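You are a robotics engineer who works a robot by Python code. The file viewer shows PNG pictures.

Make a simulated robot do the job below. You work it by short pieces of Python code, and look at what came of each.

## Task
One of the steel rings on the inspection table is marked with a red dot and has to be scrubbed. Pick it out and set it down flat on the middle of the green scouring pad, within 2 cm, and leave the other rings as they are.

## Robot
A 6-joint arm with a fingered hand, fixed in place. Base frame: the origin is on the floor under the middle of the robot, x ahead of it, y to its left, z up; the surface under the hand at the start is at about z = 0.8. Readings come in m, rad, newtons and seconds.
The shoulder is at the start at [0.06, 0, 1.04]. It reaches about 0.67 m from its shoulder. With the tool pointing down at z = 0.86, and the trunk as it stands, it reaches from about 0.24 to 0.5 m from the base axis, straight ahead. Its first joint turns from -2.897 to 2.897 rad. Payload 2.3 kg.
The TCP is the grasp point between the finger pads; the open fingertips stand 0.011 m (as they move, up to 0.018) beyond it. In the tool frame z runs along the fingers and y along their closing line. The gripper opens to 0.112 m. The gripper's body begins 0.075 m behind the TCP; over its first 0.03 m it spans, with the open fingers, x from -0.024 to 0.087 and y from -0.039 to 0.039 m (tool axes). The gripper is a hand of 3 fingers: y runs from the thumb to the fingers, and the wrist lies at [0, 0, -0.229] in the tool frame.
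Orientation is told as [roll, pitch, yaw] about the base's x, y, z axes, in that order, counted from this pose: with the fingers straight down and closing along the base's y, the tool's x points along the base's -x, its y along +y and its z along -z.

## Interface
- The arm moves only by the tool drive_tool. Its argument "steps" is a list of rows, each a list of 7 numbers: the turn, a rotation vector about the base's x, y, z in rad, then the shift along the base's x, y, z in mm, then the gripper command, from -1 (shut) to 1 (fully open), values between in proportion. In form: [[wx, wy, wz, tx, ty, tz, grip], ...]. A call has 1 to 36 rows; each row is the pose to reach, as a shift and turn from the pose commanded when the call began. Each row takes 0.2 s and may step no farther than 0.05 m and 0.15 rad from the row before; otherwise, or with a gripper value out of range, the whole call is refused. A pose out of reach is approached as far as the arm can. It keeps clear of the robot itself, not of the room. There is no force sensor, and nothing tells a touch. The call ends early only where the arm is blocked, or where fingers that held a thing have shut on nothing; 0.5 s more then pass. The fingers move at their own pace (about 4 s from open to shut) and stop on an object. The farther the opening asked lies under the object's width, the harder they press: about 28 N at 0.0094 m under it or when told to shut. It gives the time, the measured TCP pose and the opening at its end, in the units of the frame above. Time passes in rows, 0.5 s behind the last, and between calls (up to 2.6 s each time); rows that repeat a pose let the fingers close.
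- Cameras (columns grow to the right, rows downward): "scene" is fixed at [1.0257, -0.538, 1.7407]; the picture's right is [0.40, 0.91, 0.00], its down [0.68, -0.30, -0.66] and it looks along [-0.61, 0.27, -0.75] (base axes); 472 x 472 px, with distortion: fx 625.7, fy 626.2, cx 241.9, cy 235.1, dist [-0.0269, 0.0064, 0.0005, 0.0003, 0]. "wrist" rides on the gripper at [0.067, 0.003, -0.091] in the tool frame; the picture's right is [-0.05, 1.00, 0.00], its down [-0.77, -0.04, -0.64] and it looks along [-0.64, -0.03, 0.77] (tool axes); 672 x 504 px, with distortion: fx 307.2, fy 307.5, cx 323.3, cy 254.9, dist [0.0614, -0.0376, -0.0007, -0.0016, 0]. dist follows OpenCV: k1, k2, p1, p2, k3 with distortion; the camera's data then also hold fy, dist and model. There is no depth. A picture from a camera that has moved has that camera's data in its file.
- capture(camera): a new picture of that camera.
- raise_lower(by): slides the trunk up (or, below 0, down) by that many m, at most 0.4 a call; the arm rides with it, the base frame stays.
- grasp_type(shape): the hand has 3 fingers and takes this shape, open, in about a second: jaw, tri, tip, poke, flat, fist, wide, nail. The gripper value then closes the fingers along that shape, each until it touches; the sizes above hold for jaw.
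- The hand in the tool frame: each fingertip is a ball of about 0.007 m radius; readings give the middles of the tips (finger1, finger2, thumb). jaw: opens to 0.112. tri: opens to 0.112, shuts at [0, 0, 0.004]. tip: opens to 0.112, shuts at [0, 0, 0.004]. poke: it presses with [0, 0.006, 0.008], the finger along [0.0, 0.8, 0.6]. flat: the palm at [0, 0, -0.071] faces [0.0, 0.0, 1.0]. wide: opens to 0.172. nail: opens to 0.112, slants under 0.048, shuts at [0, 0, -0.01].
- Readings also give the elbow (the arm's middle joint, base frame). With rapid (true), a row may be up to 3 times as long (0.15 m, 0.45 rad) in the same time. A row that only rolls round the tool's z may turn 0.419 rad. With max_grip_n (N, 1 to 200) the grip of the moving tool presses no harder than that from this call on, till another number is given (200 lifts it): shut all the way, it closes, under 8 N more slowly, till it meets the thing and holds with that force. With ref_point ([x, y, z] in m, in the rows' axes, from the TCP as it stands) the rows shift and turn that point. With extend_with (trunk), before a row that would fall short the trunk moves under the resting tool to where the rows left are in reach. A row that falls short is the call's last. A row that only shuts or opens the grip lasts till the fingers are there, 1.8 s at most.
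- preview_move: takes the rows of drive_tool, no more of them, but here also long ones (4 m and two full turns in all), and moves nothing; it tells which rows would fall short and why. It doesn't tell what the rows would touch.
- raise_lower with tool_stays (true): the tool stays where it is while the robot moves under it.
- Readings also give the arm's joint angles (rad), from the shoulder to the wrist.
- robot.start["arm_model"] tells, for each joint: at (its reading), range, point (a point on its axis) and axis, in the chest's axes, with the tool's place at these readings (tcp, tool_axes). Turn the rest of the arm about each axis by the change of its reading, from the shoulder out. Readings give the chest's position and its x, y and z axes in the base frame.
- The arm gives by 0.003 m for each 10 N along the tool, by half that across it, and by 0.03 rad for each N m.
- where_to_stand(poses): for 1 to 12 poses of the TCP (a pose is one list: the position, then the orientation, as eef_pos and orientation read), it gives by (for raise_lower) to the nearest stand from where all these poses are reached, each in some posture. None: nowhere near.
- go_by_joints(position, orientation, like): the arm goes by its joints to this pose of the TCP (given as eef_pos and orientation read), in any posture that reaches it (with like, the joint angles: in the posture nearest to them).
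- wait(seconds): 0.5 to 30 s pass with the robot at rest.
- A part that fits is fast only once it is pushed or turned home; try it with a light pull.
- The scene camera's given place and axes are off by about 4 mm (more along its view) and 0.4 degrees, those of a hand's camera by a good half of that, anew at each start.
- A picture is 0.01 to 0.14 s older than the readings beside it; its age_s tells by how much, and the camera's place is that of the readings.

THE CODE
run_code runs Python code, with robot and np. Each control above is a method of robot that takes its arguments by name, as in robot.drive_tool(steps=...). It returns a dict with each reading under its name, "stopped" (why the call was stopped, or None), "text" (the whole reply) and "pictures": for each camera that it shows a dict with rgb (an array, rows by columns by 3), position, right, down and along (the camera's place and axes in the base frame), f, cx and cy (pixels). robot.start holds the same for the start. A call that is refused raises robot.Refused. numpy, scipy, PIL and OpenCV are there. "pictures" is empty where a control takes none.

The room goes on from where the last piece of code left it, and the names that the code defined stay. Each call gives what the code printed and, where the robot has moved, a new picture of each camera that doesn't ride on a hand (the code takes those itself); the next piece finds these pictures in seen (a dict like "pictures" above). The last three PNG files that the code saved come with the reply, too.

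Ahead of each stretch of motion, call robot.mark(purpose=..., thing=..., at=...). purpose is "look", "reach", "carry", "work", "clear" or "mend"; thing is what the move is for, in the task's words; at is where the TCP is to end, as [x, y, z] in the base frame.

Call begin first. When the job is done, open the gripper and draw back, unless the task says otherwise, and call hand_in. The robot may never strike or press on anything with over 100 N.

Request:
begin()

```text
The code runs in /workdir/runs/start0.
t: 0.0
eef_pos: [0.1907, -0.2147, 0.9946]
orientation: [-0.003, 0.0, 0.0]
grip_width: 0.1119
shape: jaw
fingertips: [[0.0093, 0.0619, 0.0052], [-0.0108, 0.0623, 0.0053], [-0.0001, -0.0625, 0.0043]]
joint angles: [1.021, 0.058, 0.0, 1.859, -0.419, 1.454, -3.011]
elbow: [0.0798, -0.0362, 1.2653]
trunk travel left (down, up): [-0.395, 0.195]
chest position: [-0.0009, 0.0003, 1.039]
chest axes: [[1.0, 0.0002, 0.0009], [-0.0002, 1.0, -0.0006], [-0.0009, 0.0006, 1.0]]
at 0 s; pictures: scene
```

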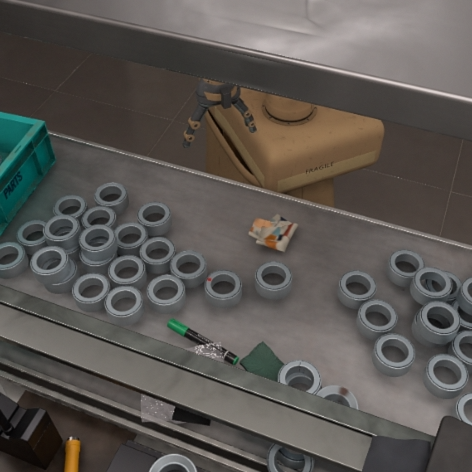

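```python
from PIL import Image
import cv2
print(robot.start['text'])
print(robot.start['arm_model'])
s=robot.capture(camera='scene')['pictures']['scene']
w=robot.capture(camera='wrist')['pictures']['wrist']
print({k:v for k,v in s.items() if k!='rgb'})
print({k:v for k,v in w.items() if k!='rgb'})
Image.fromarray(s['rgb']).resize((1416,1416),Image.LANCZOS).save('s.png')
Image.fromarray(s['rgb'][240:440,150:390]).resize((1440,1200),Image.BICUBIC).save('sc.png')
Image.fromarray(w['rgb']).resize((1344,1008),Image.LANCZOS).save('w.png')
```

```text
t: 0.0
eef_pos: [0.1907, -0.2147, 0.9946]
orientation: [-0.003, 0.0, 0.0]
grip_width: 0.1119
shape: jaw
fingertips: [[0.0093, 0.0619, 0.0052], [-0.0108, 0.0623, 0.0053], [-0.0001, -0.0625, 0.0043]]
joint angles: [1.021, 0.058, 0.0, 1.859, -0.419, 1.454, -3.011]
elbow: [0.0798, -0.0362, 1.2653]
trunk travel left (down, up): [-0.395, 0.195]
chest position: [-0.0009, 0.0003, 1.039]
chest axes: [[1.0, 0.0002, 0.0009], [-0.0002, 1.0, -0.0006], [-0.0009, 0.0006, 1.0]]
{'at': [1.02172, 0.0569, 0.0, 1.8579, -0.41958, 1.45368, -3.00999], 'range': [[-2.86234, 2.86234], [-1.46608, 2.05949], [0.0, 0.0], [0.03491, 2.56563], [-2.86234, 2.86234], [-2.86234, 2.86234], [-3.00197, 3.00197]], 'point': [[0.0608, -0.0005, -0.1412], [0.061, -0.0006, 0.0], [0.0631, -0.004, 0.0686], [0.0836, -0.0374, 0.2267], [0.1221, -0.1003, 0.2321], [0.1926, -0.2156, 0.1835], [0.1925, -0.2156, 0.1135]], 'axis': [[-0.0009, 0.0006, -1.0], [0.853, 0.5219, -0.0005], [0.0, 0.0, 0.0], [0.853, 0.5219, -0.0005], [0.491, -0.8029, -0.3382], [0.8577, 0.1128, -0.5016], [-0.0016, -0.0004, -1.0]], 'slides': [False, False, False, False, False, False, False], 'tcp': [0.1922, -0.2157, -0.0452], 'tool_axes': [[-1.0, 0.0007, 0.0016], [0.0007, 1.0, -0.0004], [-0.0016, -0.0004, -1.0]]}
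{'position': array([ 1.0257, -0.538 ,  1.7407]), 'right': array([0.4043, 0.9146, 0.    ]), 'down': array([ 0.6846, -0.3027, -0.6631]), 'along': array([-0.6065,  0.2681, -0.7485]), 'f': 625.7, 'cx': 241.9, 'cy': 235.1, 'fy': 626.2, 'dist': array([-0.0269,  0.0064,  0.0005,  0.0003,  0.    ]), 'model': 'radial', 'age_s': 0.048}
{'position': array([ 0.1239, -0.2119,  1.0857]), 'right': array([ 4.870e-02,  9.988e-01, -7.000e-04]), 'down': array([ 0.7703, -0.0371,  0.6366]), 'along': array([ 0.6359, -0.0316, -0.7712]), 'f': 307.2, 'cx': 323.3, 'cy': 254.9, 'fy': 307.5, 'dist': array([ 0.0614, -0.0376, -0.0007, -0.0016,  0.    ]), 'model': 'radial', 'age_s': 0.051}
at 0 s; pictures: s.png, sc.png, w.png
```

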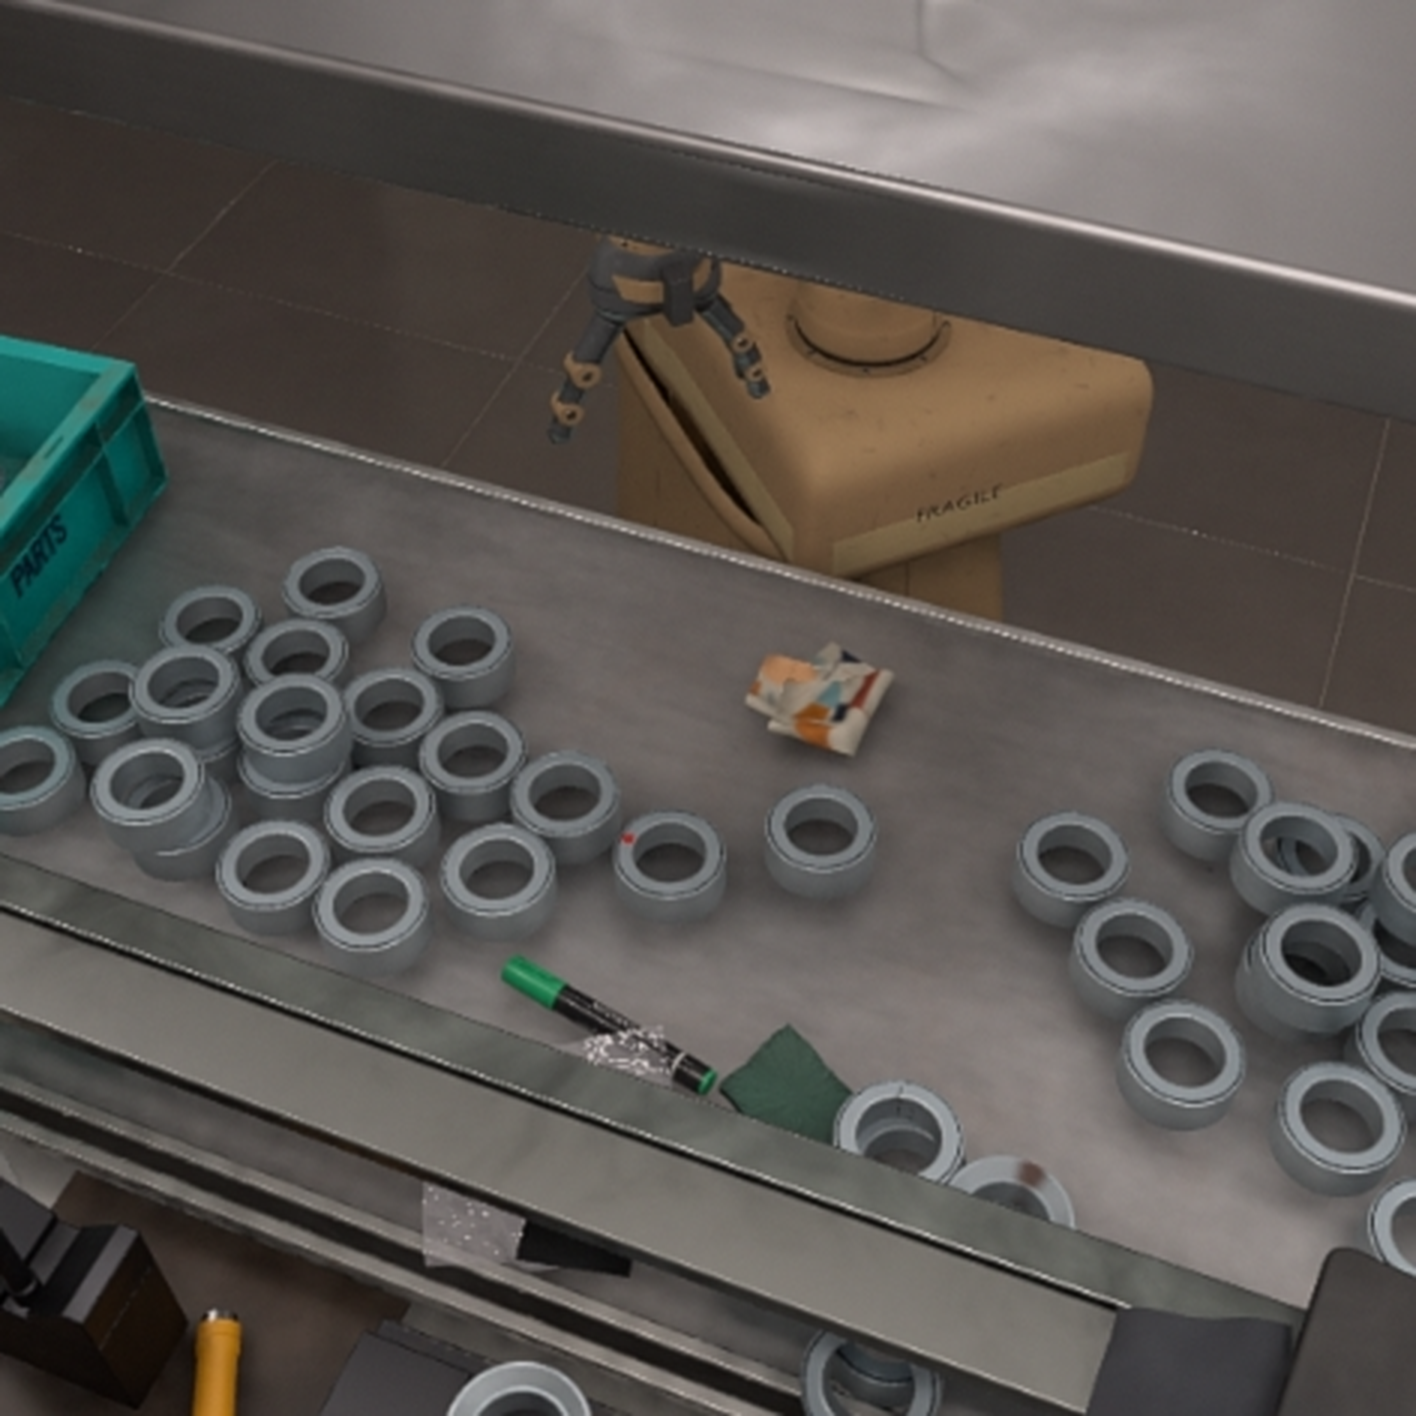

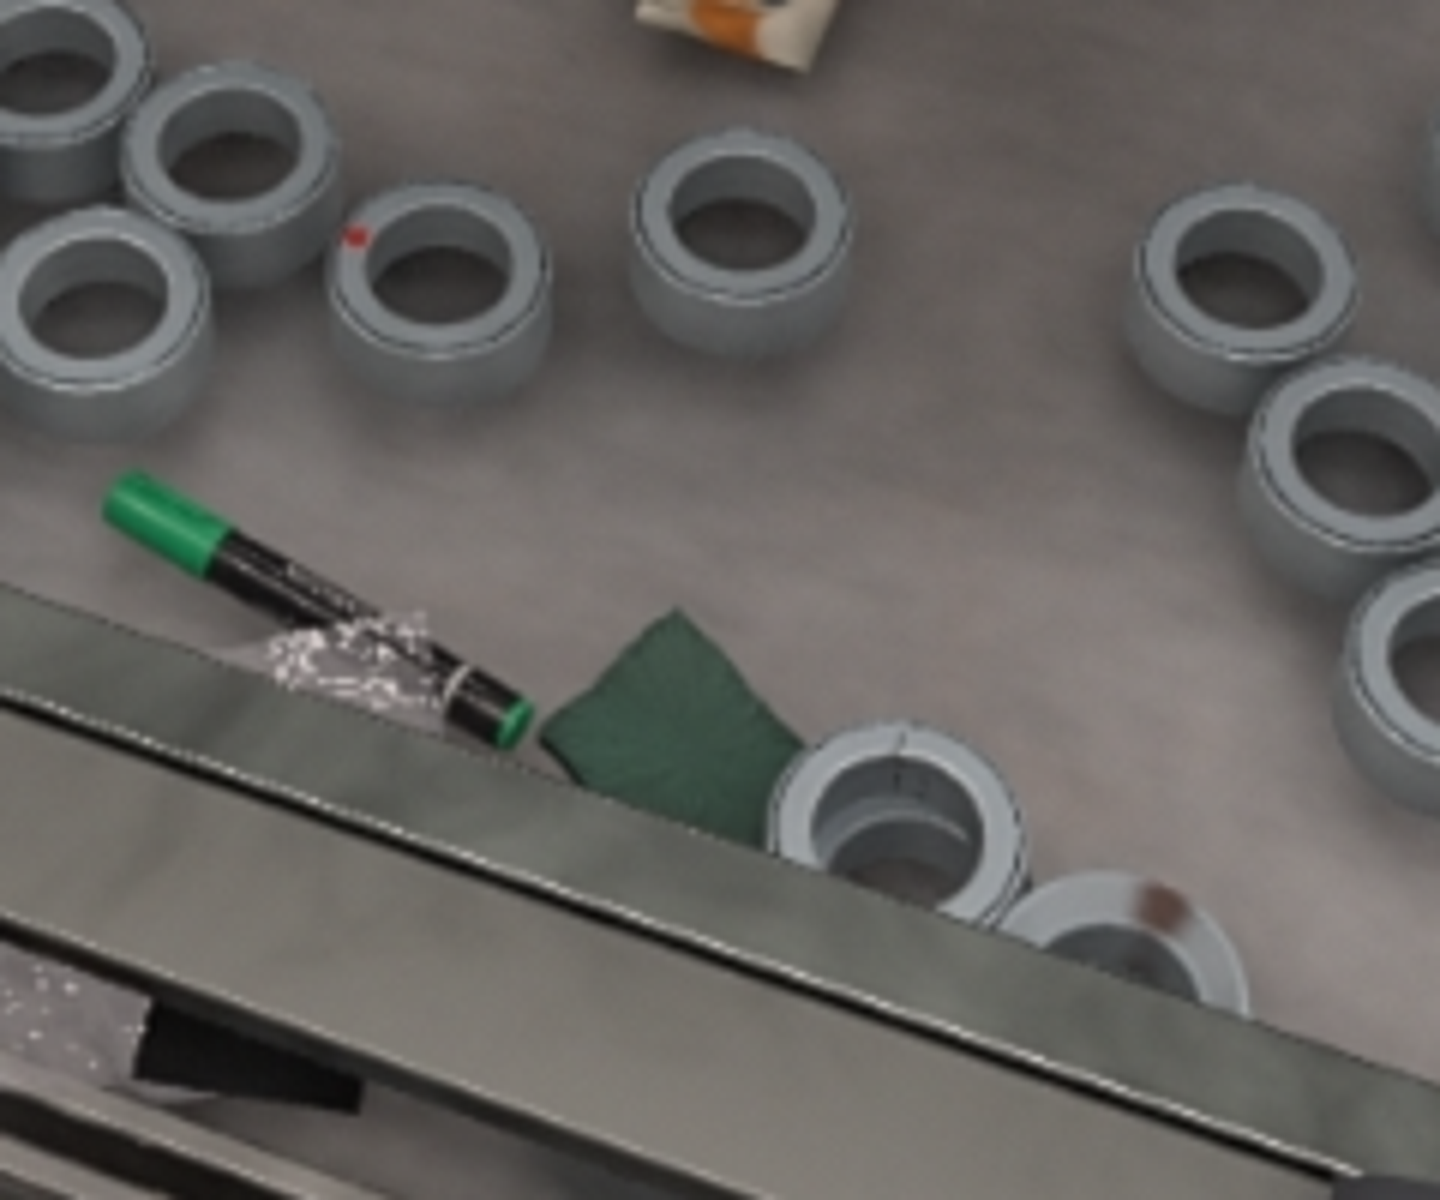

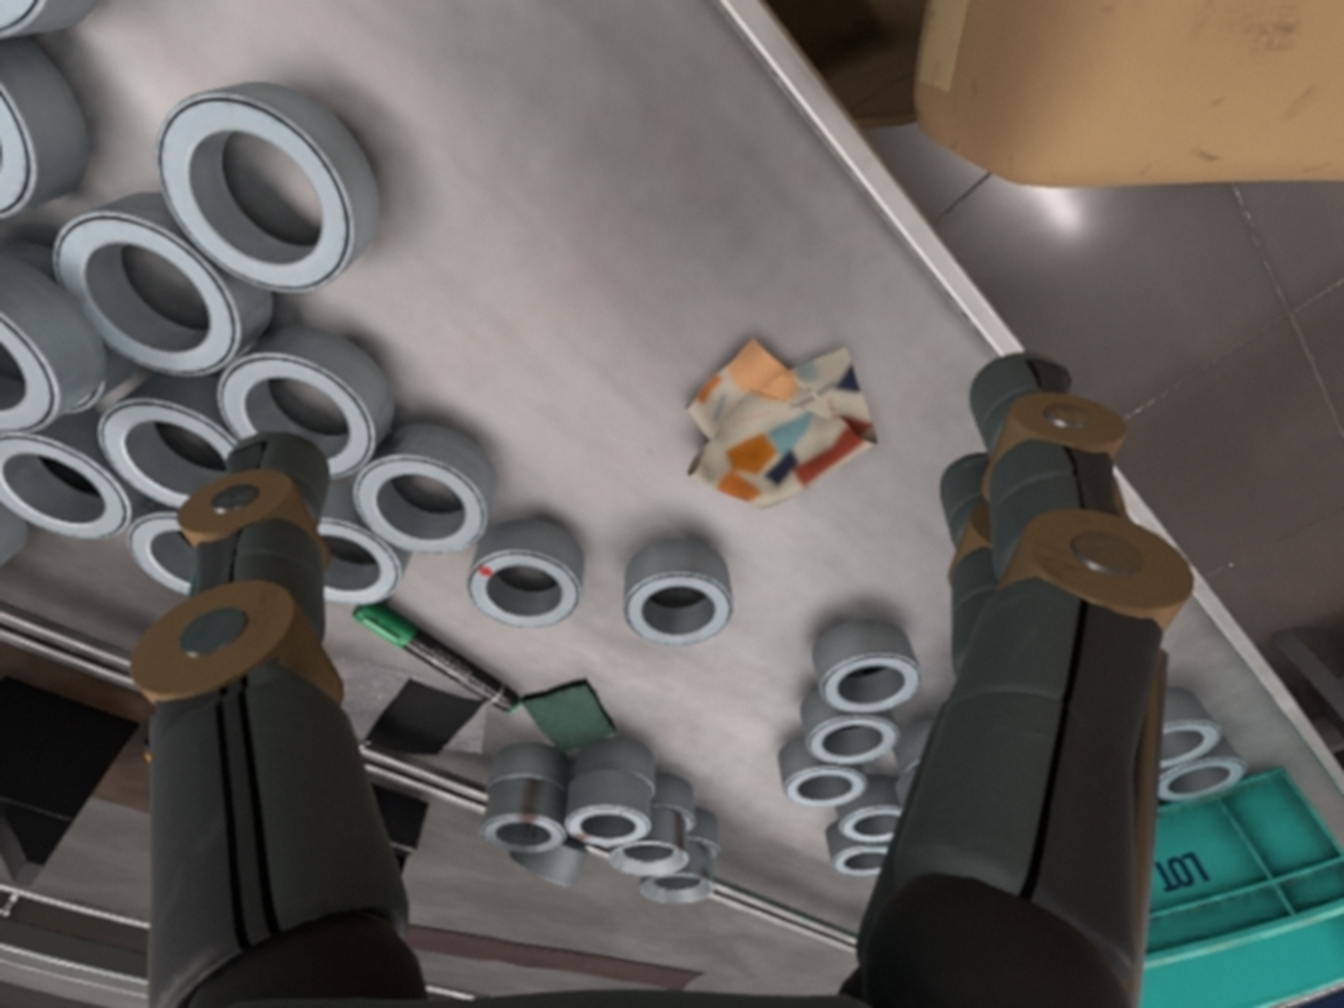

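```python
def K(c): return np.array([[c['f'],0,c['cx']],[0,c['fy'],c['cy']],[0,0,1.]])
def Rm(c): return np.array([c['right'],c['down'],c['along']]).T
def ray(c,uv):
    p=cv2.undistortPoints(np.array([[uv]],float),K(c),np.array(c['dist']))[0,0]
    d=Rm(c)@np.array([p[0],p[1],1]); return d/np.linalg.norm(d)
def onz(c,uv,z):
    d=ray(c,uv); return c['position']+d*(z-c['position'][2])/d[2]
def proj(c,P):
    P=np.atleast_2d(np.array(P,float)); q=(P-c['position'])@np.linalg.inv(Rm(c)).T
    return cv2.projectPoints(q,np.zeros(3),np.zeros(3),K(c),np.array(c['dist']))[0][:,0]
def tri(obs):
    A=np.zeros((3,3));b=np.zeros(3)
    for c,uv in obs:
        d=ray(c,uv);M=np.eye(3)-np.outer(d,d);A+=M;b+=M@c['position']
    P=np.linalg.solve(A,b)
    return P,[np.round(proj(c,P)[0]-uv,1) for c,uv in obs]
def crop(c,x0,y0,x1,y1,k,name,gain=1):
    im=cv2.resize(np.clip(c['rgb'][y0:y1,x0:x1].astype(float)*gain,0,255).astype(np.uint8),None,fx=k,fy=k,interpolation=cv2.INTER_CUBIC)
    for x in range((x0//10+1)*10,x1,10):
        X=int((x-x0+.5)*k); cv2.line(im,(X,0),(X,8),(255,255,0),1); cv2.putText(im,str(x),(X-12,20),0,.4,(255,255,0))
    for y in range((y0//10+1)*10,y1,10):
        Y=int((y-y0+.5)*k); cv2.line(im,(0,Y),(8,Y),(255,255,0),1); cv2.putText(im,str(y),(10,Y+4),0,.4,(255,255,0))
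    Image.fromarray(im).save(name); return im
s0,w0=s,w
crop(w,220,245,380,455,6,'a.png',1.3)
crop(s,190,250,370,430,7,'b.png',1.3)
for c in (s,w):
    im=c['rgb'].astype(int); m=(im[...,0]-im[...,1]>50)&(im[...,0]-im[...,2]>50)&(abs(im[...,1]-im[...,2])<20)
    n,l,st,ce=cv2.connectedComponentsWithStats(m.astype(np.uint8)); print(st[1:],ce[1:])
```

```text
[[286 233   1   2   2]
 [208 278   3   3   9]] [[286.  233.5]
 [209.  279. ]]
[[399 215  31  27 251]
 [240 283   6   5  22]] [[414.14741036 227.95219124]
 [242.18181818 285.22727273]]
at 0 s; pictures: a.png, b.png
```

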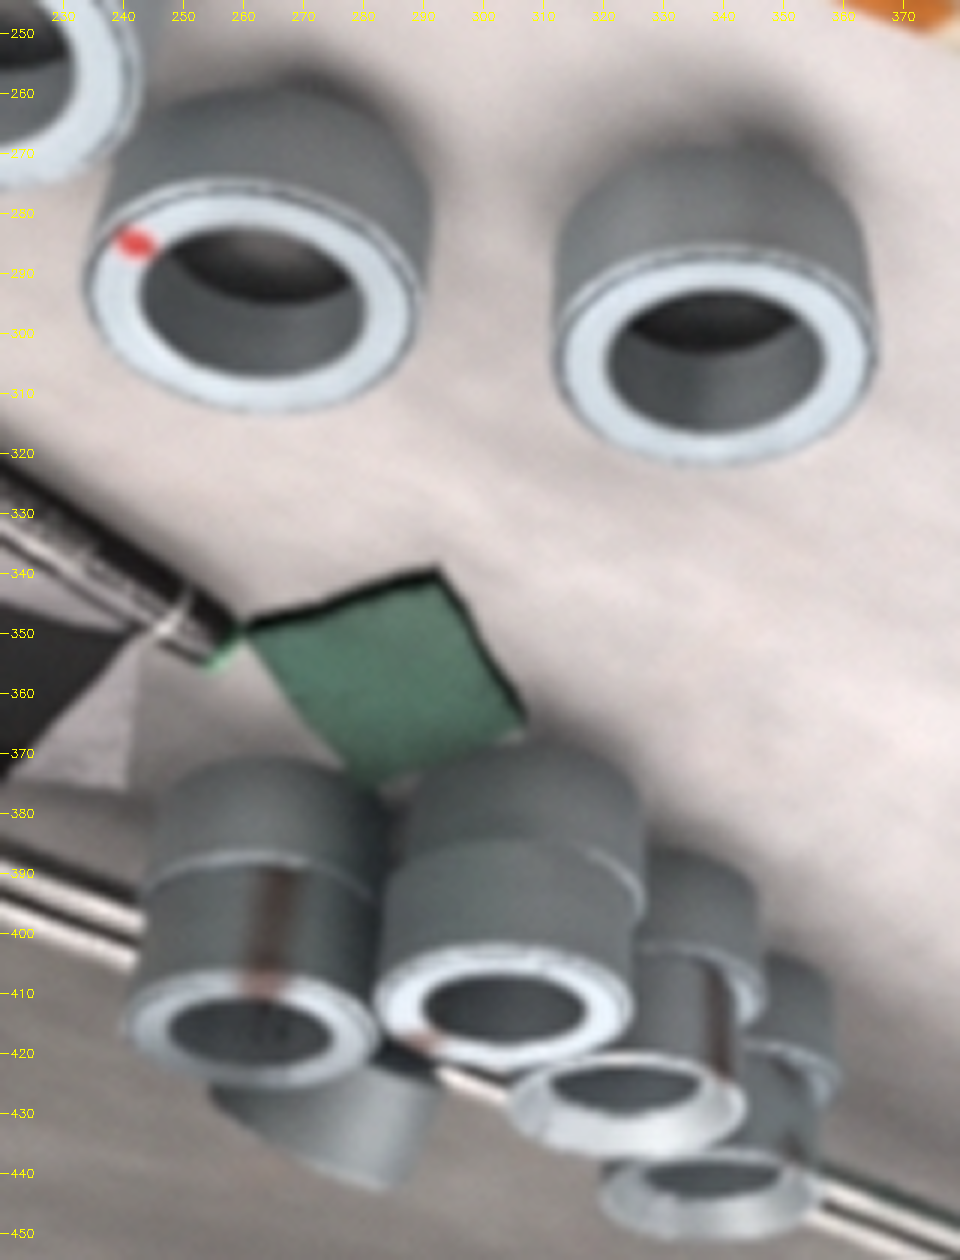

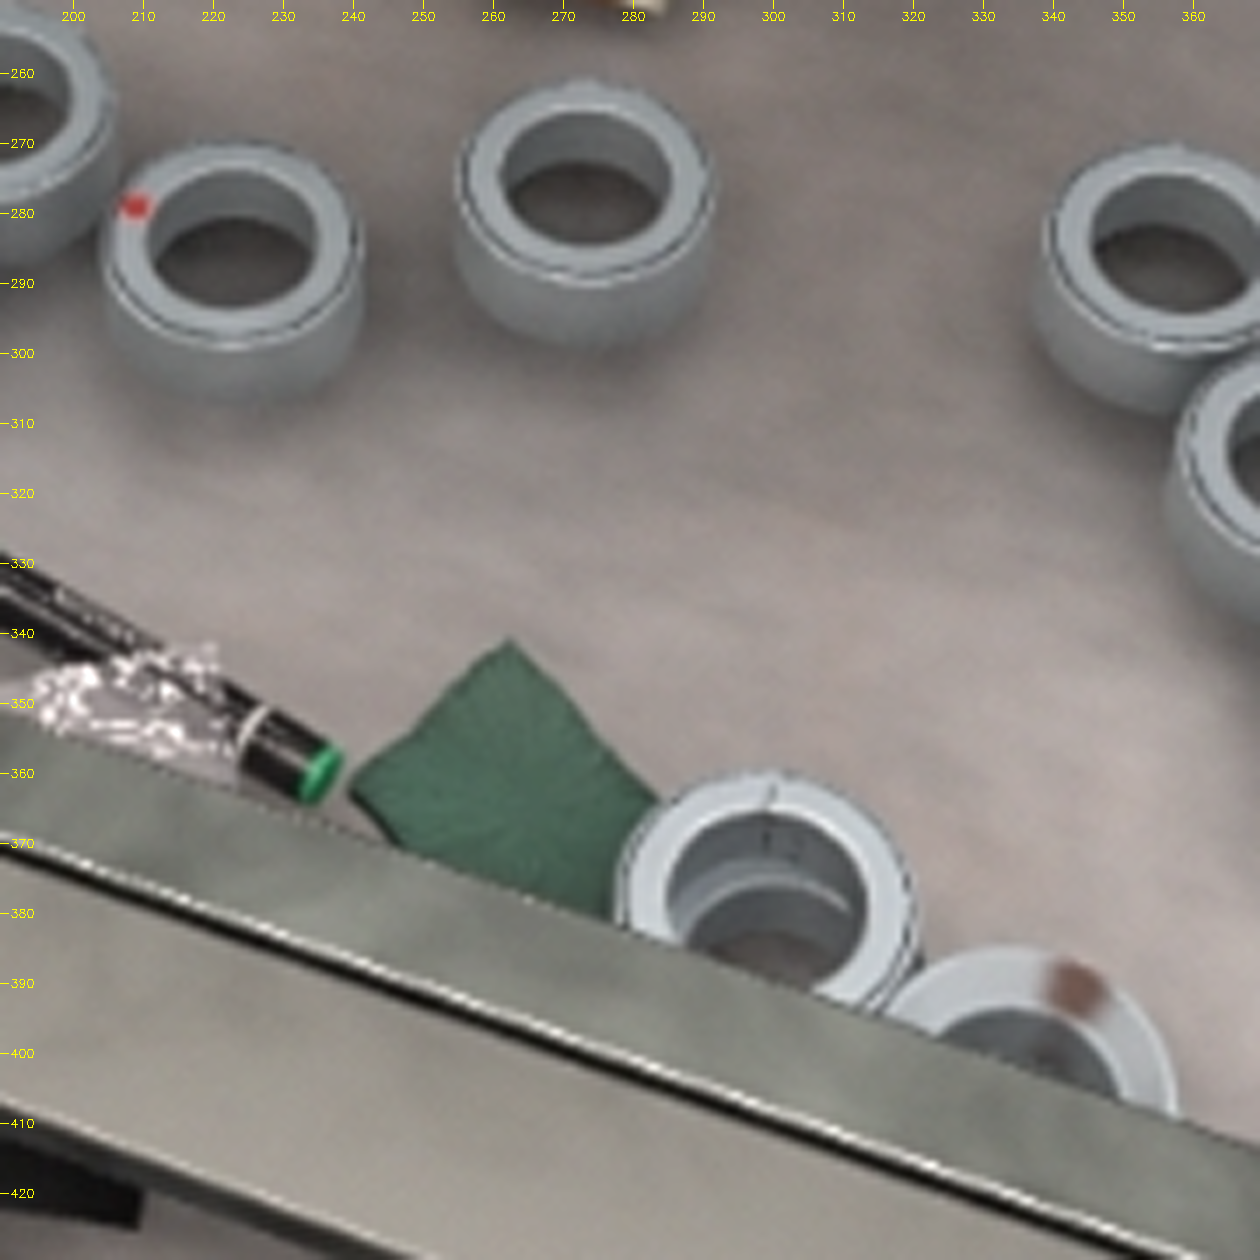

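```python
np.set_printoptions(precision=4,suppress=True)
pts={'dot':((209,279),(242.2,285.2)),
'ringc':((222.7,283.6),(261.7,295)),
'ring2':((273.3,275),(338.6,304.7)),
'padA':((262.3,340.8),(291.7,342)),
'padB':((239.5,362),(261,350.5)),
'stack':((299,378),(303.5,412.7)),
'rust':((343,391),(340,426)),
'penend':((235.5,360),(257.5,352.5)),
}
for k,(a,b) in pts.items(): print(k,tri([(s,a),(w,b)]))
for z in (0.8,0.805,0.81):
    c=[onz(w,p,z) for p in [(291.7,342),(261,350.5),(280,377),(306.5,366)]]
    print(z,np.array(c),np.mean(c,0))
```

```text
dot (array([ 0.3676, -0.314 ,  0.8391]), [array([-0.8,  0. ]), array([1.4, 0.3])])
ringc (array([ 0.3863, -0.2952,  0.8377]), [array([-1. ,  0.1]), array([1.5, 0.3])])
ring2 (array([ 0.4069, -0.2048,  0.8389]), [array([-1.4,  0.5]), array([2.2, 0.6])])
padA (array([ 0.5118, -0.2753,  0.8158]), [array([-1.5,  0.3]), array([1.7, 0.4])])
padB (array([ 0.5329, -0.326 ,  0.814 ]), [array([-0.8,  0.1]), array([0.8, 0.2])])
stack (array([ 0.6244, -0.2656,  0.8669]), [array([-1.1,  0.3]), array([1.1, 0.3])])
rust (array([ 0.6719, -0.2116,  0.8676]), [array([ 0.5, -0.2]), array([-0.5, -0.2])])
penend (array([ 0.5297, -0.3308,  0.8191]), [array([-0.2,  0. ]), array([0.2, 0. ])])
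0.8 [[ 0.5334 -0.2815  0.8   ]
 [ 0.5534 -0.3331  0.8   ]
 [ 0.6355 -0.3136  0.8   ]
 [ 0.6028 -0.264   0.8   ]] [ 0.5813 -0.2981  0.8   ]
0.805 [[ 0.5262 -0.2803  0.805 ]
 [ 0.5459 -0.331   0.805 ]
 [ 0.6265 -0.3119  0.805 ]
 [ 0.5944 -0.2631  0.805 ]] [ 0.5732 -0.2966  0.805 ]
0.81 [[ 0.519  -0.2791  0.81  ]
 [ 0.5383 -0.3289  0.81  ]
 [ 0.6176 -0.3101  0.81  ]
 [ 0.586  -0.2622  0.81  ]] [ 0.5652 -0.295   0.81  ]
at 0 s; pictures: none, as the robot has not moved
```

```python
def ortho(c,z,x0=0.25,x1=0.75,y0=-0.48,y1=-0.12,res=0.0004,gain=1.3,grid=0.02):
    xs=np.arange(x0,x1,res); ys=np.arange(y1,y0,-res)
    X,Y=np.meshgrid(xs,ys); P=np.stack([X.ravel(),Y.ravel(),np.full(X.size,z)],1)
    q=(P-c['position'])@np.linalg.inv(Rm(c)).T
    x=q[:,0]/q[:,2];y=q[:,1]/q[:,2];r2=x*x+y*y;k1,k2,p1,p2,k3=c['dist']
    f=1+k1*r2+k2*r2*r2
    u=(x*f+2*p1*x*y+p2*(r2+2*x*x))*c['f']+c['cx']; v=(y*f+p1*(r2+2*y*y)+2*p2*x*y)*c['fy']+c['cy']
    bad=(q[:,2]<=0)|(r2>2.3); u[bad]=-9
    im=cv2.remap(c['rgb'],u.reshape(X.shape).astype(np.float32),v.reshape(X.shape).astype(np.float32),cv2.INTER_CUBIC)
    im=np.clip(im*gain,0,255).astype(np.uint8)
    for gx in np.arange(np.ceil(x0/grid)*grid,x1,grid):
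        a=int(round((gx-x0)/res)); cv2.putText(im,'%.2f'%gx,(a-15,12),0,.4,(255,255,0))
        for gy in np.arange(np.ceil(y0/grid)*grid,y1,grid):
            b=int(round((y1-gy)/res)); cv2.drawMarker(im,(a,b),(255,255,0),0,5); cv2.putText(im,'%.2f'%gy,(0,b+4),0,.4,(255,255,0))
    return im
Image.fromarray(ortho(s,0.838)).save('a.png')
Image.fromarray(ortho(s,0.813)).save('b.png')
Image.fromarray(ortho(w,0.813)).save('c.png')
```

```text
at 0 s; pictures: a.png, b.png, c.png
```

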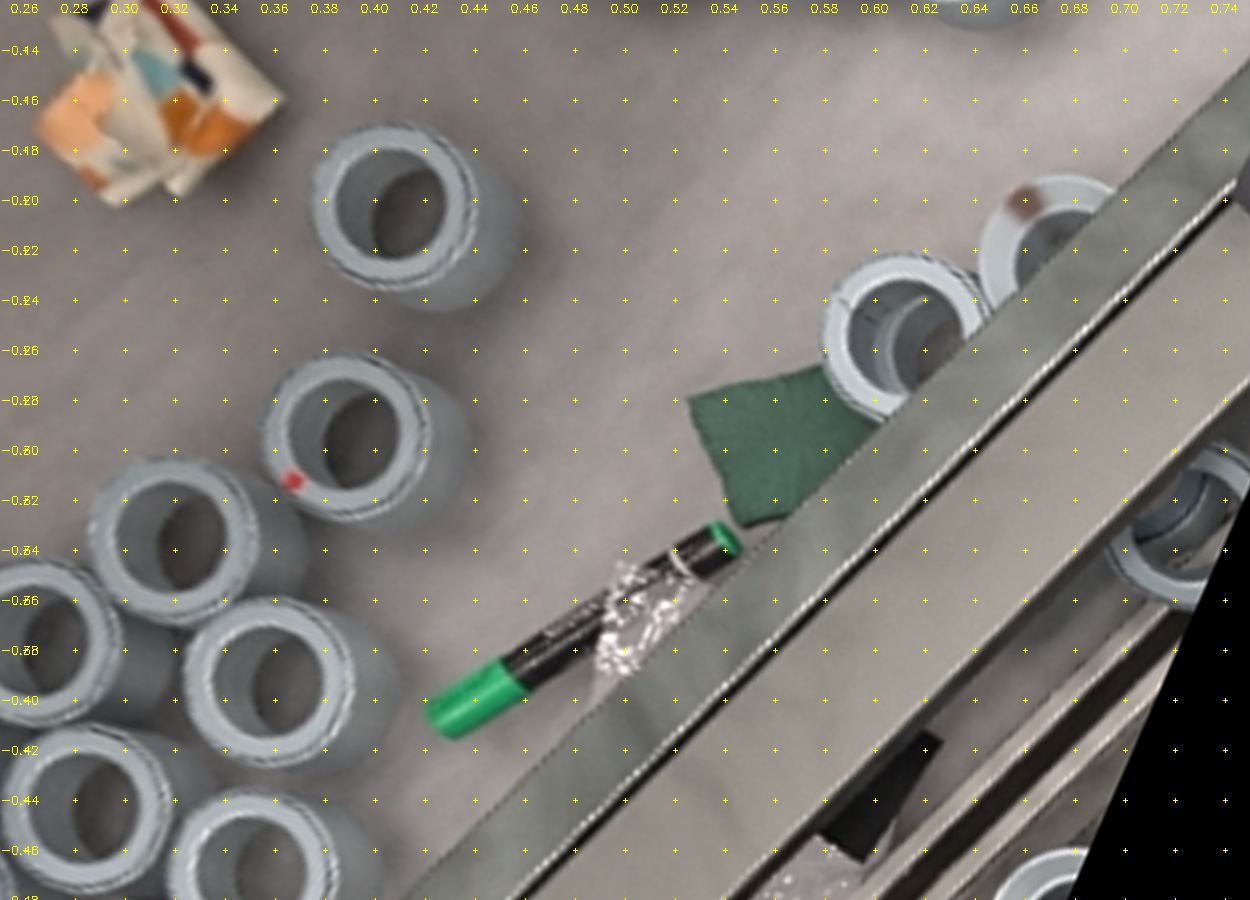

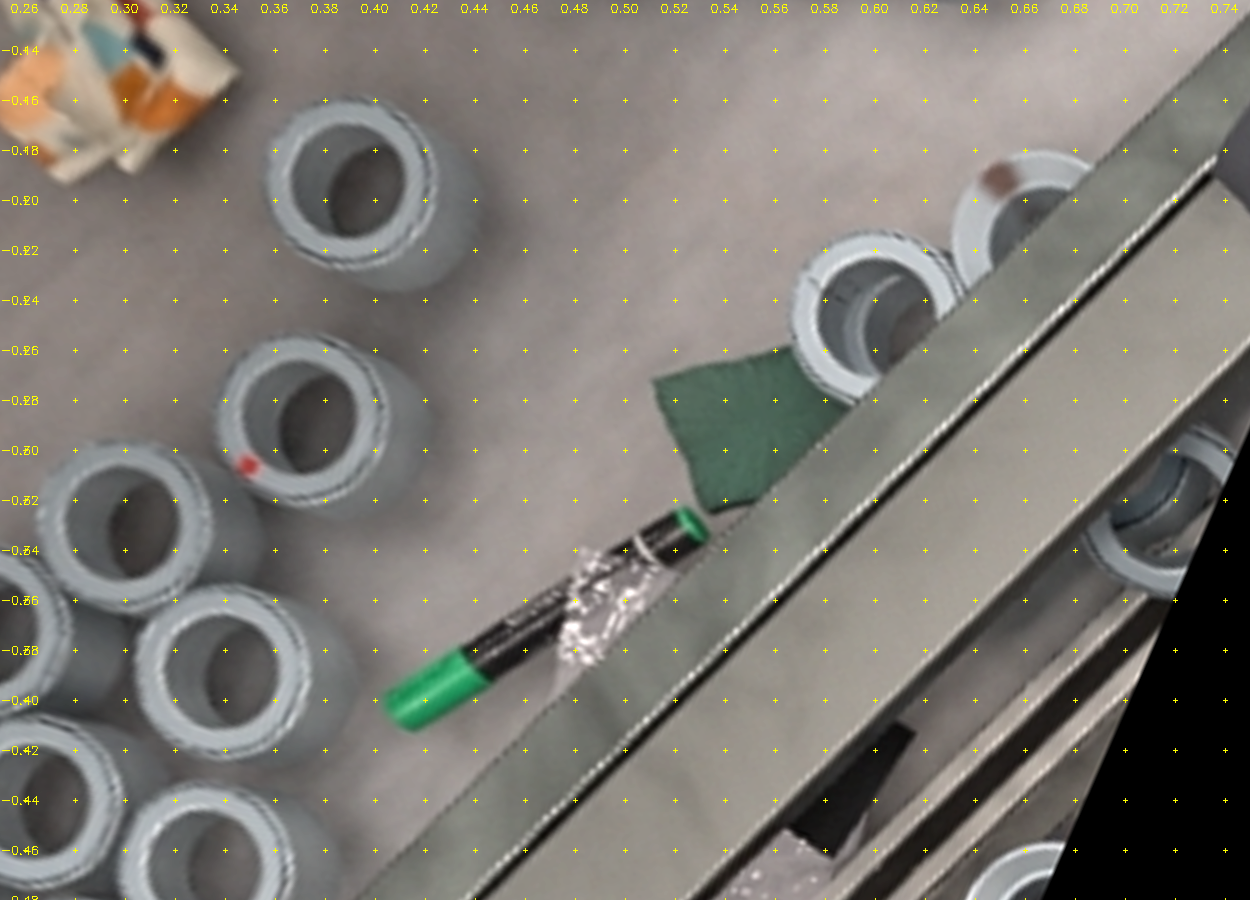

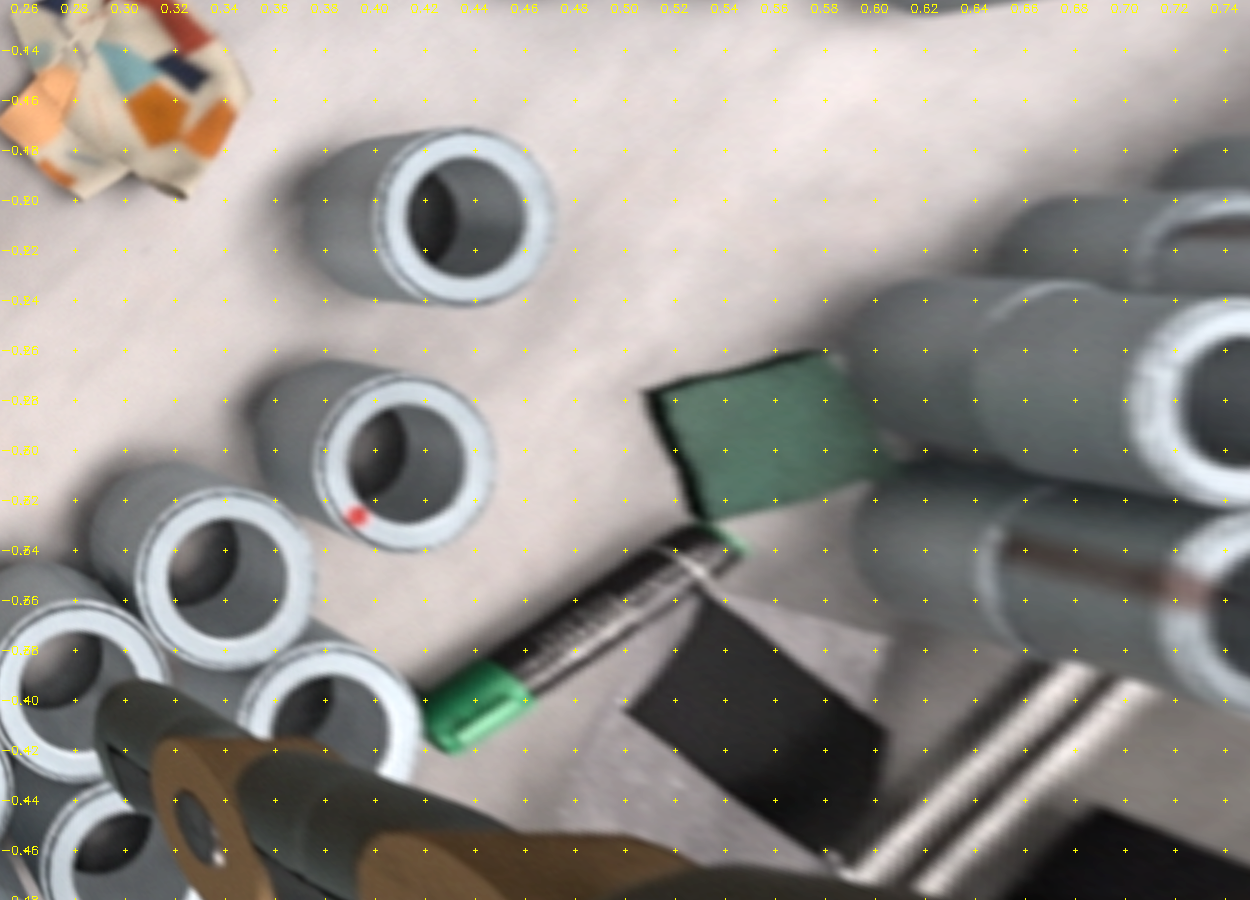

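```python
from scipy.spatial.transform import Rotation as Ro
from scipy.optimize import least_squares
D=np.pi/180
R0=np.diag([-1.,1,-1])
def Rof(o): return Ro.from_euler('xyz',o).as_matrix()@R0
def ori(R): return Ro.from_matrix(R@R0.T).as_euler('xyz')
def Rht(h,t):
    h*=D;t*=D
    x=np.array([np.cos(t),0,np.sin(t)]);z=np.array([np.sin(t),0,-np.cos(t)]);y=np.cross(z,x)
    return Ro.from_rotvec([0,0,h]).as_matrix()@np.array([x,y,z]).T
am=robot.start['arm_model']
def fk(q,ch=np.array([-0.0009,0.0003,1.039])):
    R=np.eye(3);t=np.zeros(3);P=[]
    for i in range(7):
        p=np.array(am['point'][i]);a=np.array(am['axis'][i]);P.append(R@p+t+ch)
        if np.linalg.norm(a)==0: continue
        r=Ro.from_rotvec(a/np.linalg.norm(a)*(q[i]-am['at'][i])).as_matrix()
        t=t+R@(p-r@p);R=R@r
    return R@np.array(am['tcp'])+t+ch,R@np.array(am['tool_axes']).T,P
def ik(p,R,q0):
    def f(q):
        a,b,_=fk(q);return np.r_[a-p,0.2*Ro.from_matrix(b@R.T).as_rotvec(),q[2]]
    r=least_squares(f,q0);return r.x,np.linalg.norm(r.fun)
def rows(p0,Rs,poses):
    return [[*map(float,Ro.from_matrix(R@Rs.T).as_rotvec()),*map(float,(p-p0)*1000),float(g)] for p,R,g in poses]
def gv(wd): return wd/0.112*2-1
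def prof(n,a=0.2):
    u=(np.arange(n)+.5)/n; v=np.minimum(1,np.minimum(u,1-u)/a); return np.cumsum(v)/v.sum()
print([k for k in robot.start])
pc=np.array(robot.start['eef_pos']);Rc=Rof(robot.start['orientation'])
H,T=15,43
Rg=Rht(H,T)
ring=np.array([0.387,-0.295,0.827])
ppre=ring-Rg[:,2]*0.009+np.array([-0.02*np.cos(H*D),-0.02*np.sin(H*D),0.075])
ax=Rg[:,1]
poses=[]
for u in prof(26):
    R=Ro.from_rotvec(ax*T*D*u).as_matrix()@Rht(180-(180-H)*u,0)
    p=pc+(ppre-pc)*u; p[2]=pc[2]+(ppre[2]-pc[2])*u**1.3
    poses.append((p,R,1+(gv(0.084)-1)*u))
q=np.array(am['at'])
for p,R,g in poses:
    q,e=ik(p,R,q);P=fk(q)[2];print(p,np.round(q,2),round(e,4),P[3],P[5])
r1=rows(pc,Rc,poses)
print(robot.preview_move(steps=r1)['text'])
for h in (-10,-5,0):
    Rp=Rht(h,T);pp=np.array([0.556,-0.292,0.831])-Rp[:,2]*0.009
    print(h,ik(pp,Rp,q))
    print(robot.preview_move(steps=rows(pc,Rc,poses+[(ring-Rg[:,2]*0.009,Rg,0.5),(ring+[0,0,.05],Rg,0.5),(pp+[0,0,.04],Rp,.5),(pp,Rp,.5)]))['text'])
```

```text
['stopped', 'text', 't', 'eef_pos', 'orientation', 'grip_width', 'shape', 'fingertips', 'joint angles', 'elbow', 'trunk travel left (down, up)', 'chest position', 'chest axes', 'pictures', 'arm_model']
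[ 0.1915 -0.2151  0.9945] [ 1.02  0.05  0.    1.86 -0.42  1.46 -3.  ] 0.0 [ 0.0823 -0.0366  1.2658] [ 0.1908 -0.2153  1.2232]
[ 0.1939 -0.2163  0.9941] [ 1.03  0.06 -0.    1.85 -0.4   1.45 -2.97] 0.0 [ 0.083  -0.0381  1.2655] [ 0.1908 -0.2171  1.2228]
[ 0.1978 -0.2183  0.9932] [ 1.03  0.07 -0.    1.84 -0.38  1.44 -2.91] 0.0 [ 0.0842 -0.0406  1.2649] [ 0.191  -0.2202  1.2218]
[ 0.2033 -0.2211  0.9917] [ 1.04  0.09  0.    1.83 -0.35  1.43 -2.83] 0.0 [ 0.0858 -0.0442  1.2641] [ 0.1911 -0.2244  1.22  ]
[ 0.2105 -0.2248  0.9894] [ 1.05  0.11  0.    1.81 -0.31  1.41 -2.73] 0.0 [ 0.088  -0.049   1.2629] [ 0.1914 -0.2299  1.2172]
[ 0.2187 -0.2289  0.9864] [ 1.06  0.14  0.    1.8  -0.27  1.39 -2.61] 0.0 [ 0.0905 -0.0546  1.2612] [ 0.1917 -0.2362  1.2134]
[ 0.2269 -0.2331  0.9832] [ 1.07  0.17  0.    1.78 -0.22  1.37 -2.49] 0.0 [ 0.0929 -0.0604  1.2594] [ 0.192  -0.2425  1.209 ]
[ 0.2351 -0.2373  0.9797] [ 1.08  0.2  -0.    1.76 -0.17  1.35 -2.37] 0.0 [ 0.0954 -0.0664  1.2573] [ 0.1924 -0.2488  1.2041]
[ 0.2433 -0.2415  0.976 ] [ 1.09  0.23 -0.    1.75 -0.12  1.33 -2.25] 0.0 [ 0.0978 -0.0726  1.2549] [ 0.1928 -0.2551  1.1986]
[ 0.2516 -0.2457  0.9722] [ 1.1   0.26  0.    1.73 -0.07  1.31 -2.14] 0.0 [ 0.1003 -0.0789  1.2522] [ 0.1933 -0.2613  1.1928]
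[ 0.2598 -0.2499  0.9681] [ 1.11  0.29  0.    1.72 -0.02  1.29 -2.02] 0.0 [ 0.1027 -0.0853  1.2493] [ 0.1939 -0.2676  1.1864]
[ 0.268 -0.254  0.964] [ 1.11  0.33 -0.    1.7   0.03  1.27 -1.91] 0.0 [ 0.1052 -0.0918  1.246 ] [ 0.1945 -0.2738  1.1796]
[ 0.2762 -0.2582  0.9597] [ 1.12  0.36 -0.    1.68  0.08  1.25 -1.8 ] 0.0 [ 0.1076 -0.0985  1.2424] [ 0.1953 -0.28    1.1725]
[ 0.2844 -0.2624  0.9552] [ 1.13  0.4  -0.    1.67  0.13  1.23 -1.69] 0.0 [ 0.1101 -0.1053  1.2383] [ 0.1961 -0.2862  1.1649]
[ 0.2927 -0.2666  0.9507] [ 1.13  0.43  0.    1.65  0.18  1.22 -1.58] 0.0 [ 0.1127 -0.1122  1.2339] [ 0.1971 -0.2923  1.1569]
[ 0.3009 -0.2708  0.946 ] [ 1.14  0.47 -0.    1.63  0.23  1.21 -1.48] 0.0 [ 0.1152 -0.1191  1.229 ] [ 0.1982 -0.2984  1.1485]
[ 0.3091 -0.275   0.9413] [ 1.14  0.51  0.    1.6   0.28  1.2  -1.37] 0.0 [ 0.1178 -0.1261  1.2237] [ 0.1994 -0.3044  1.1398]
[ 0.3173 -0.2792  0.9364] [ 1.14  0.55 -0.    1.58  0.33  1.19 -1.27] 0.0 [ 0.1204 -0.1331  1.2178] [ 0.2008 -0.3105  1.1307]
[ 0.3256 -0.2833  0.9315] [ 1.15  0.6  -0.    1.55  0.38  1.19 -1.17] 0.0 [ 0.1231 -0.1401  1.2115] [ 0.2023 -0.3164  1.1213]
[ 0.3338 -0.2875  0.9264] [ 1.15  0.64  0.    1.52  0.43  1.19 -1.06] 0.0 [ 0.1257 -0.1471  1.2045] [ 0.204  -0.3224  1.1115]
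[ 0.342  -0.2917  0.9213] [ 1.15  0.69  0.    1.49  0.47  1.19 -0.96] 0.0 [ 0.1285 -0.154   1.197 ] [ 0.2059 -0.3282  1.1014]
[ 0.3491 -0.2953  0.9168] [ 1.15  0.73 -0.    1.46  0.51  1.2  -0.87] 0.0 [ 0.1308 -0.1599  1.19  ] [ 0.2076 -0.3333  1.0924]
[ 0.3546 -0.2981  0.9132] [ 1.15  0.76 -0.    1.43  0.54  1.2  -0.8 ] 0.0 [ 0.1327 -0.1644  1.1842] [ 0.2091 -0.3372  1.0852]
[ 0.3586 -0.3002  0.9106] [ 1.15  0.78  0.    1.41  0.56  1.2  -0.75] 0.0 [ 0.134  -0.1675  1.1798] [ 0.2101 -0.34    1.08  ]
[ 0.361  -0.3014  0.9091] [ 1.15  0.8  -0.    1.4   0.57  1.21 -0.72] 0.0 [ 0.1348 -0.1694  1.1771] [ 0.2108 -0.3416  1.0768]
[ 0.3618 -0.3018  0.9086] [ 1.16  0.8   0.    1.4   0.57  1.21 -0.71] 0.0 [ 0.1351 -0.17    1.1762] [ 0.2111 -0.3422  1.0758]
every row is in reach
fingertips at the last pose, as now bent (base frame): [[0.389, -0.359, 0.912], [0.375, -0.363, 0.898], [0.349, -0.241, 0.906]]
-10 (array([ 0.665 ,  1.2648, -0.    ,  0.8015,  0.5858,  0.5799,  0.381 ]), np.float64(3.398444003036978e-12))
would fall short: row 29 (row 29: the arm is stretched; short by 0.145 m and 5.219 rad; another posture of the arm reaches the last pose; with extend_with the robot looks for a place from which the rows are in reach)
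fingertips at the last pose, as now bent (base frame): [[0.55, -0.354, 0.841], [0.536, -0.352, 0.827], [0.564, -0.23, 0.835]]
-5 (array([0.693 , 1.3337, 0.    , 0.6551, 0.535 , 0.7283, 0.2929]), np.float64(2.5971185147743182e-11))
would fall short: row 29 (row 29: the arm is stretched; short by 0.145 m and 5.288 rad; another posture of the arm reaches the last pose; with extend_with the robot looks for a place from which the rows are in reach)
fingertips at the last pose, as now bent (base frame): [[0.556, -0.355, 0.841], [0.541, -0.353, 0.827], [0.559, -0.229, 0.835]]
0 (array([0.7181, 1.5167, 0.    , 0.2715, 0.3764, 0.9912, 0.2812]), np.float64(0.000394632136461554))
would fall short: row 29 (row 29: the arm is stretched; short by 0.145 m and 5.358 rad; another posture of the arm reaches the last pose; with extend_with the robot looks for a place from which the rows are in reach)
fingertips at the last pose, as now bent (base frame): [[0.561, -0.354, 0.841], [0.546, -0.354, 0.827], [0.553, -0.229, 0.835]]
at 0 s; pictures: scene
```

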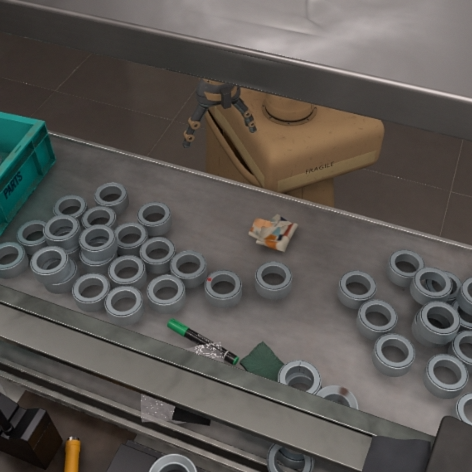

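```python
def rows(p0,Rs,poses):
    out=[];prev=np.zeros(3)
    for p,R,g in poses:
        v=Ro.from_matrix(R@Rs.T).as_rotvec();n=np.linalg.norm(v)
        if n>1e-6:
            v2=v/n*(n-2*np.pi)
            if np.linalg.norm(v2-prev)<np.linalg.norm(v-prev): v=v2
        prev=v;out.append([*map(float,v),*map(float,(p-p0)*1000),float(g)])
    return out
Rp=Rht(-5,T);pp=np.array([0.556,-0.292,0.831])-Rp[:,2]*0.009
tx=robot.preview_move(steps=rows(pc,Rc,poses+[(ring-Rg[:,2]*0.009,Rg,0.5),(ring+[0,0,.05],Rg,0.5),(pp+[0,0,.04],Rp,.5),(pp,Rp,.5)]))['text']
print(tx)
if tx.startswith('every row'):
    robot.mark(purpose='reach',thing='steel ring with the red dot',at=[float(x) for x in ring-Rg[:,2]*0.009])
    r=robot.drive_tool(steps=r1);print(r['text'])
    pc,Rc=poses[-1][0],poses[-1][1]
    c1=robot.capture(camera='wrist');w1=c1['pictures']['wrist'];s1=robot.capture(camera='scene')['pictures']['scene']
    print(c1['text'],pc,ori(Rc))
    Image.fromarray(w1['rgb']).resize((1344,1008),Image.LANCZOS).save('a.png')
    Image.fromarray(ortho(w1,0.838,gain=1.1)).save('b.png')
```

```text
every row is in reach
fingertips at the last pose, as now bent (base frame): [[0.556, -0.355, 0.841], [0.541, -0.353, 0.827], [0.559, -0.229, 0.835]]
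t: 5.5
eef_pos: [0.3617, -0.3012, 0.9089]
orientation: [0.001, 0.754, -2.881]
grip_width: 0.0847
shape: jaw
fingertips: [[0.0103, 0.0492, 0.0052], [-0.0094, 0.0485, 0.0052], [0.0004, -0.05, 0.0021]]
joint angles: [1.154, 0.805, 0.0, 1.4, 0.581, 1.204, -0.709]
elbow: [0.1353, -0.1668, 1.1765]
joints allow a turn about the tool's z of: [3.665, -2.269]
trunk travel left (down, up): [-0.395, 0.195]
chest position: [-0.0005, -0.0003, 1.0377]
chest axes: [[1.0, 0.0, 0.0007], [0.0, 1.0, 0.0], [-0.0007, 0.0, 1.0]]
taken [ 0.3618 -0.3018  0.9086] [ 0.      0.7505 -2.8798]
at 6 s; pictures: scene, a.png, b.png
```

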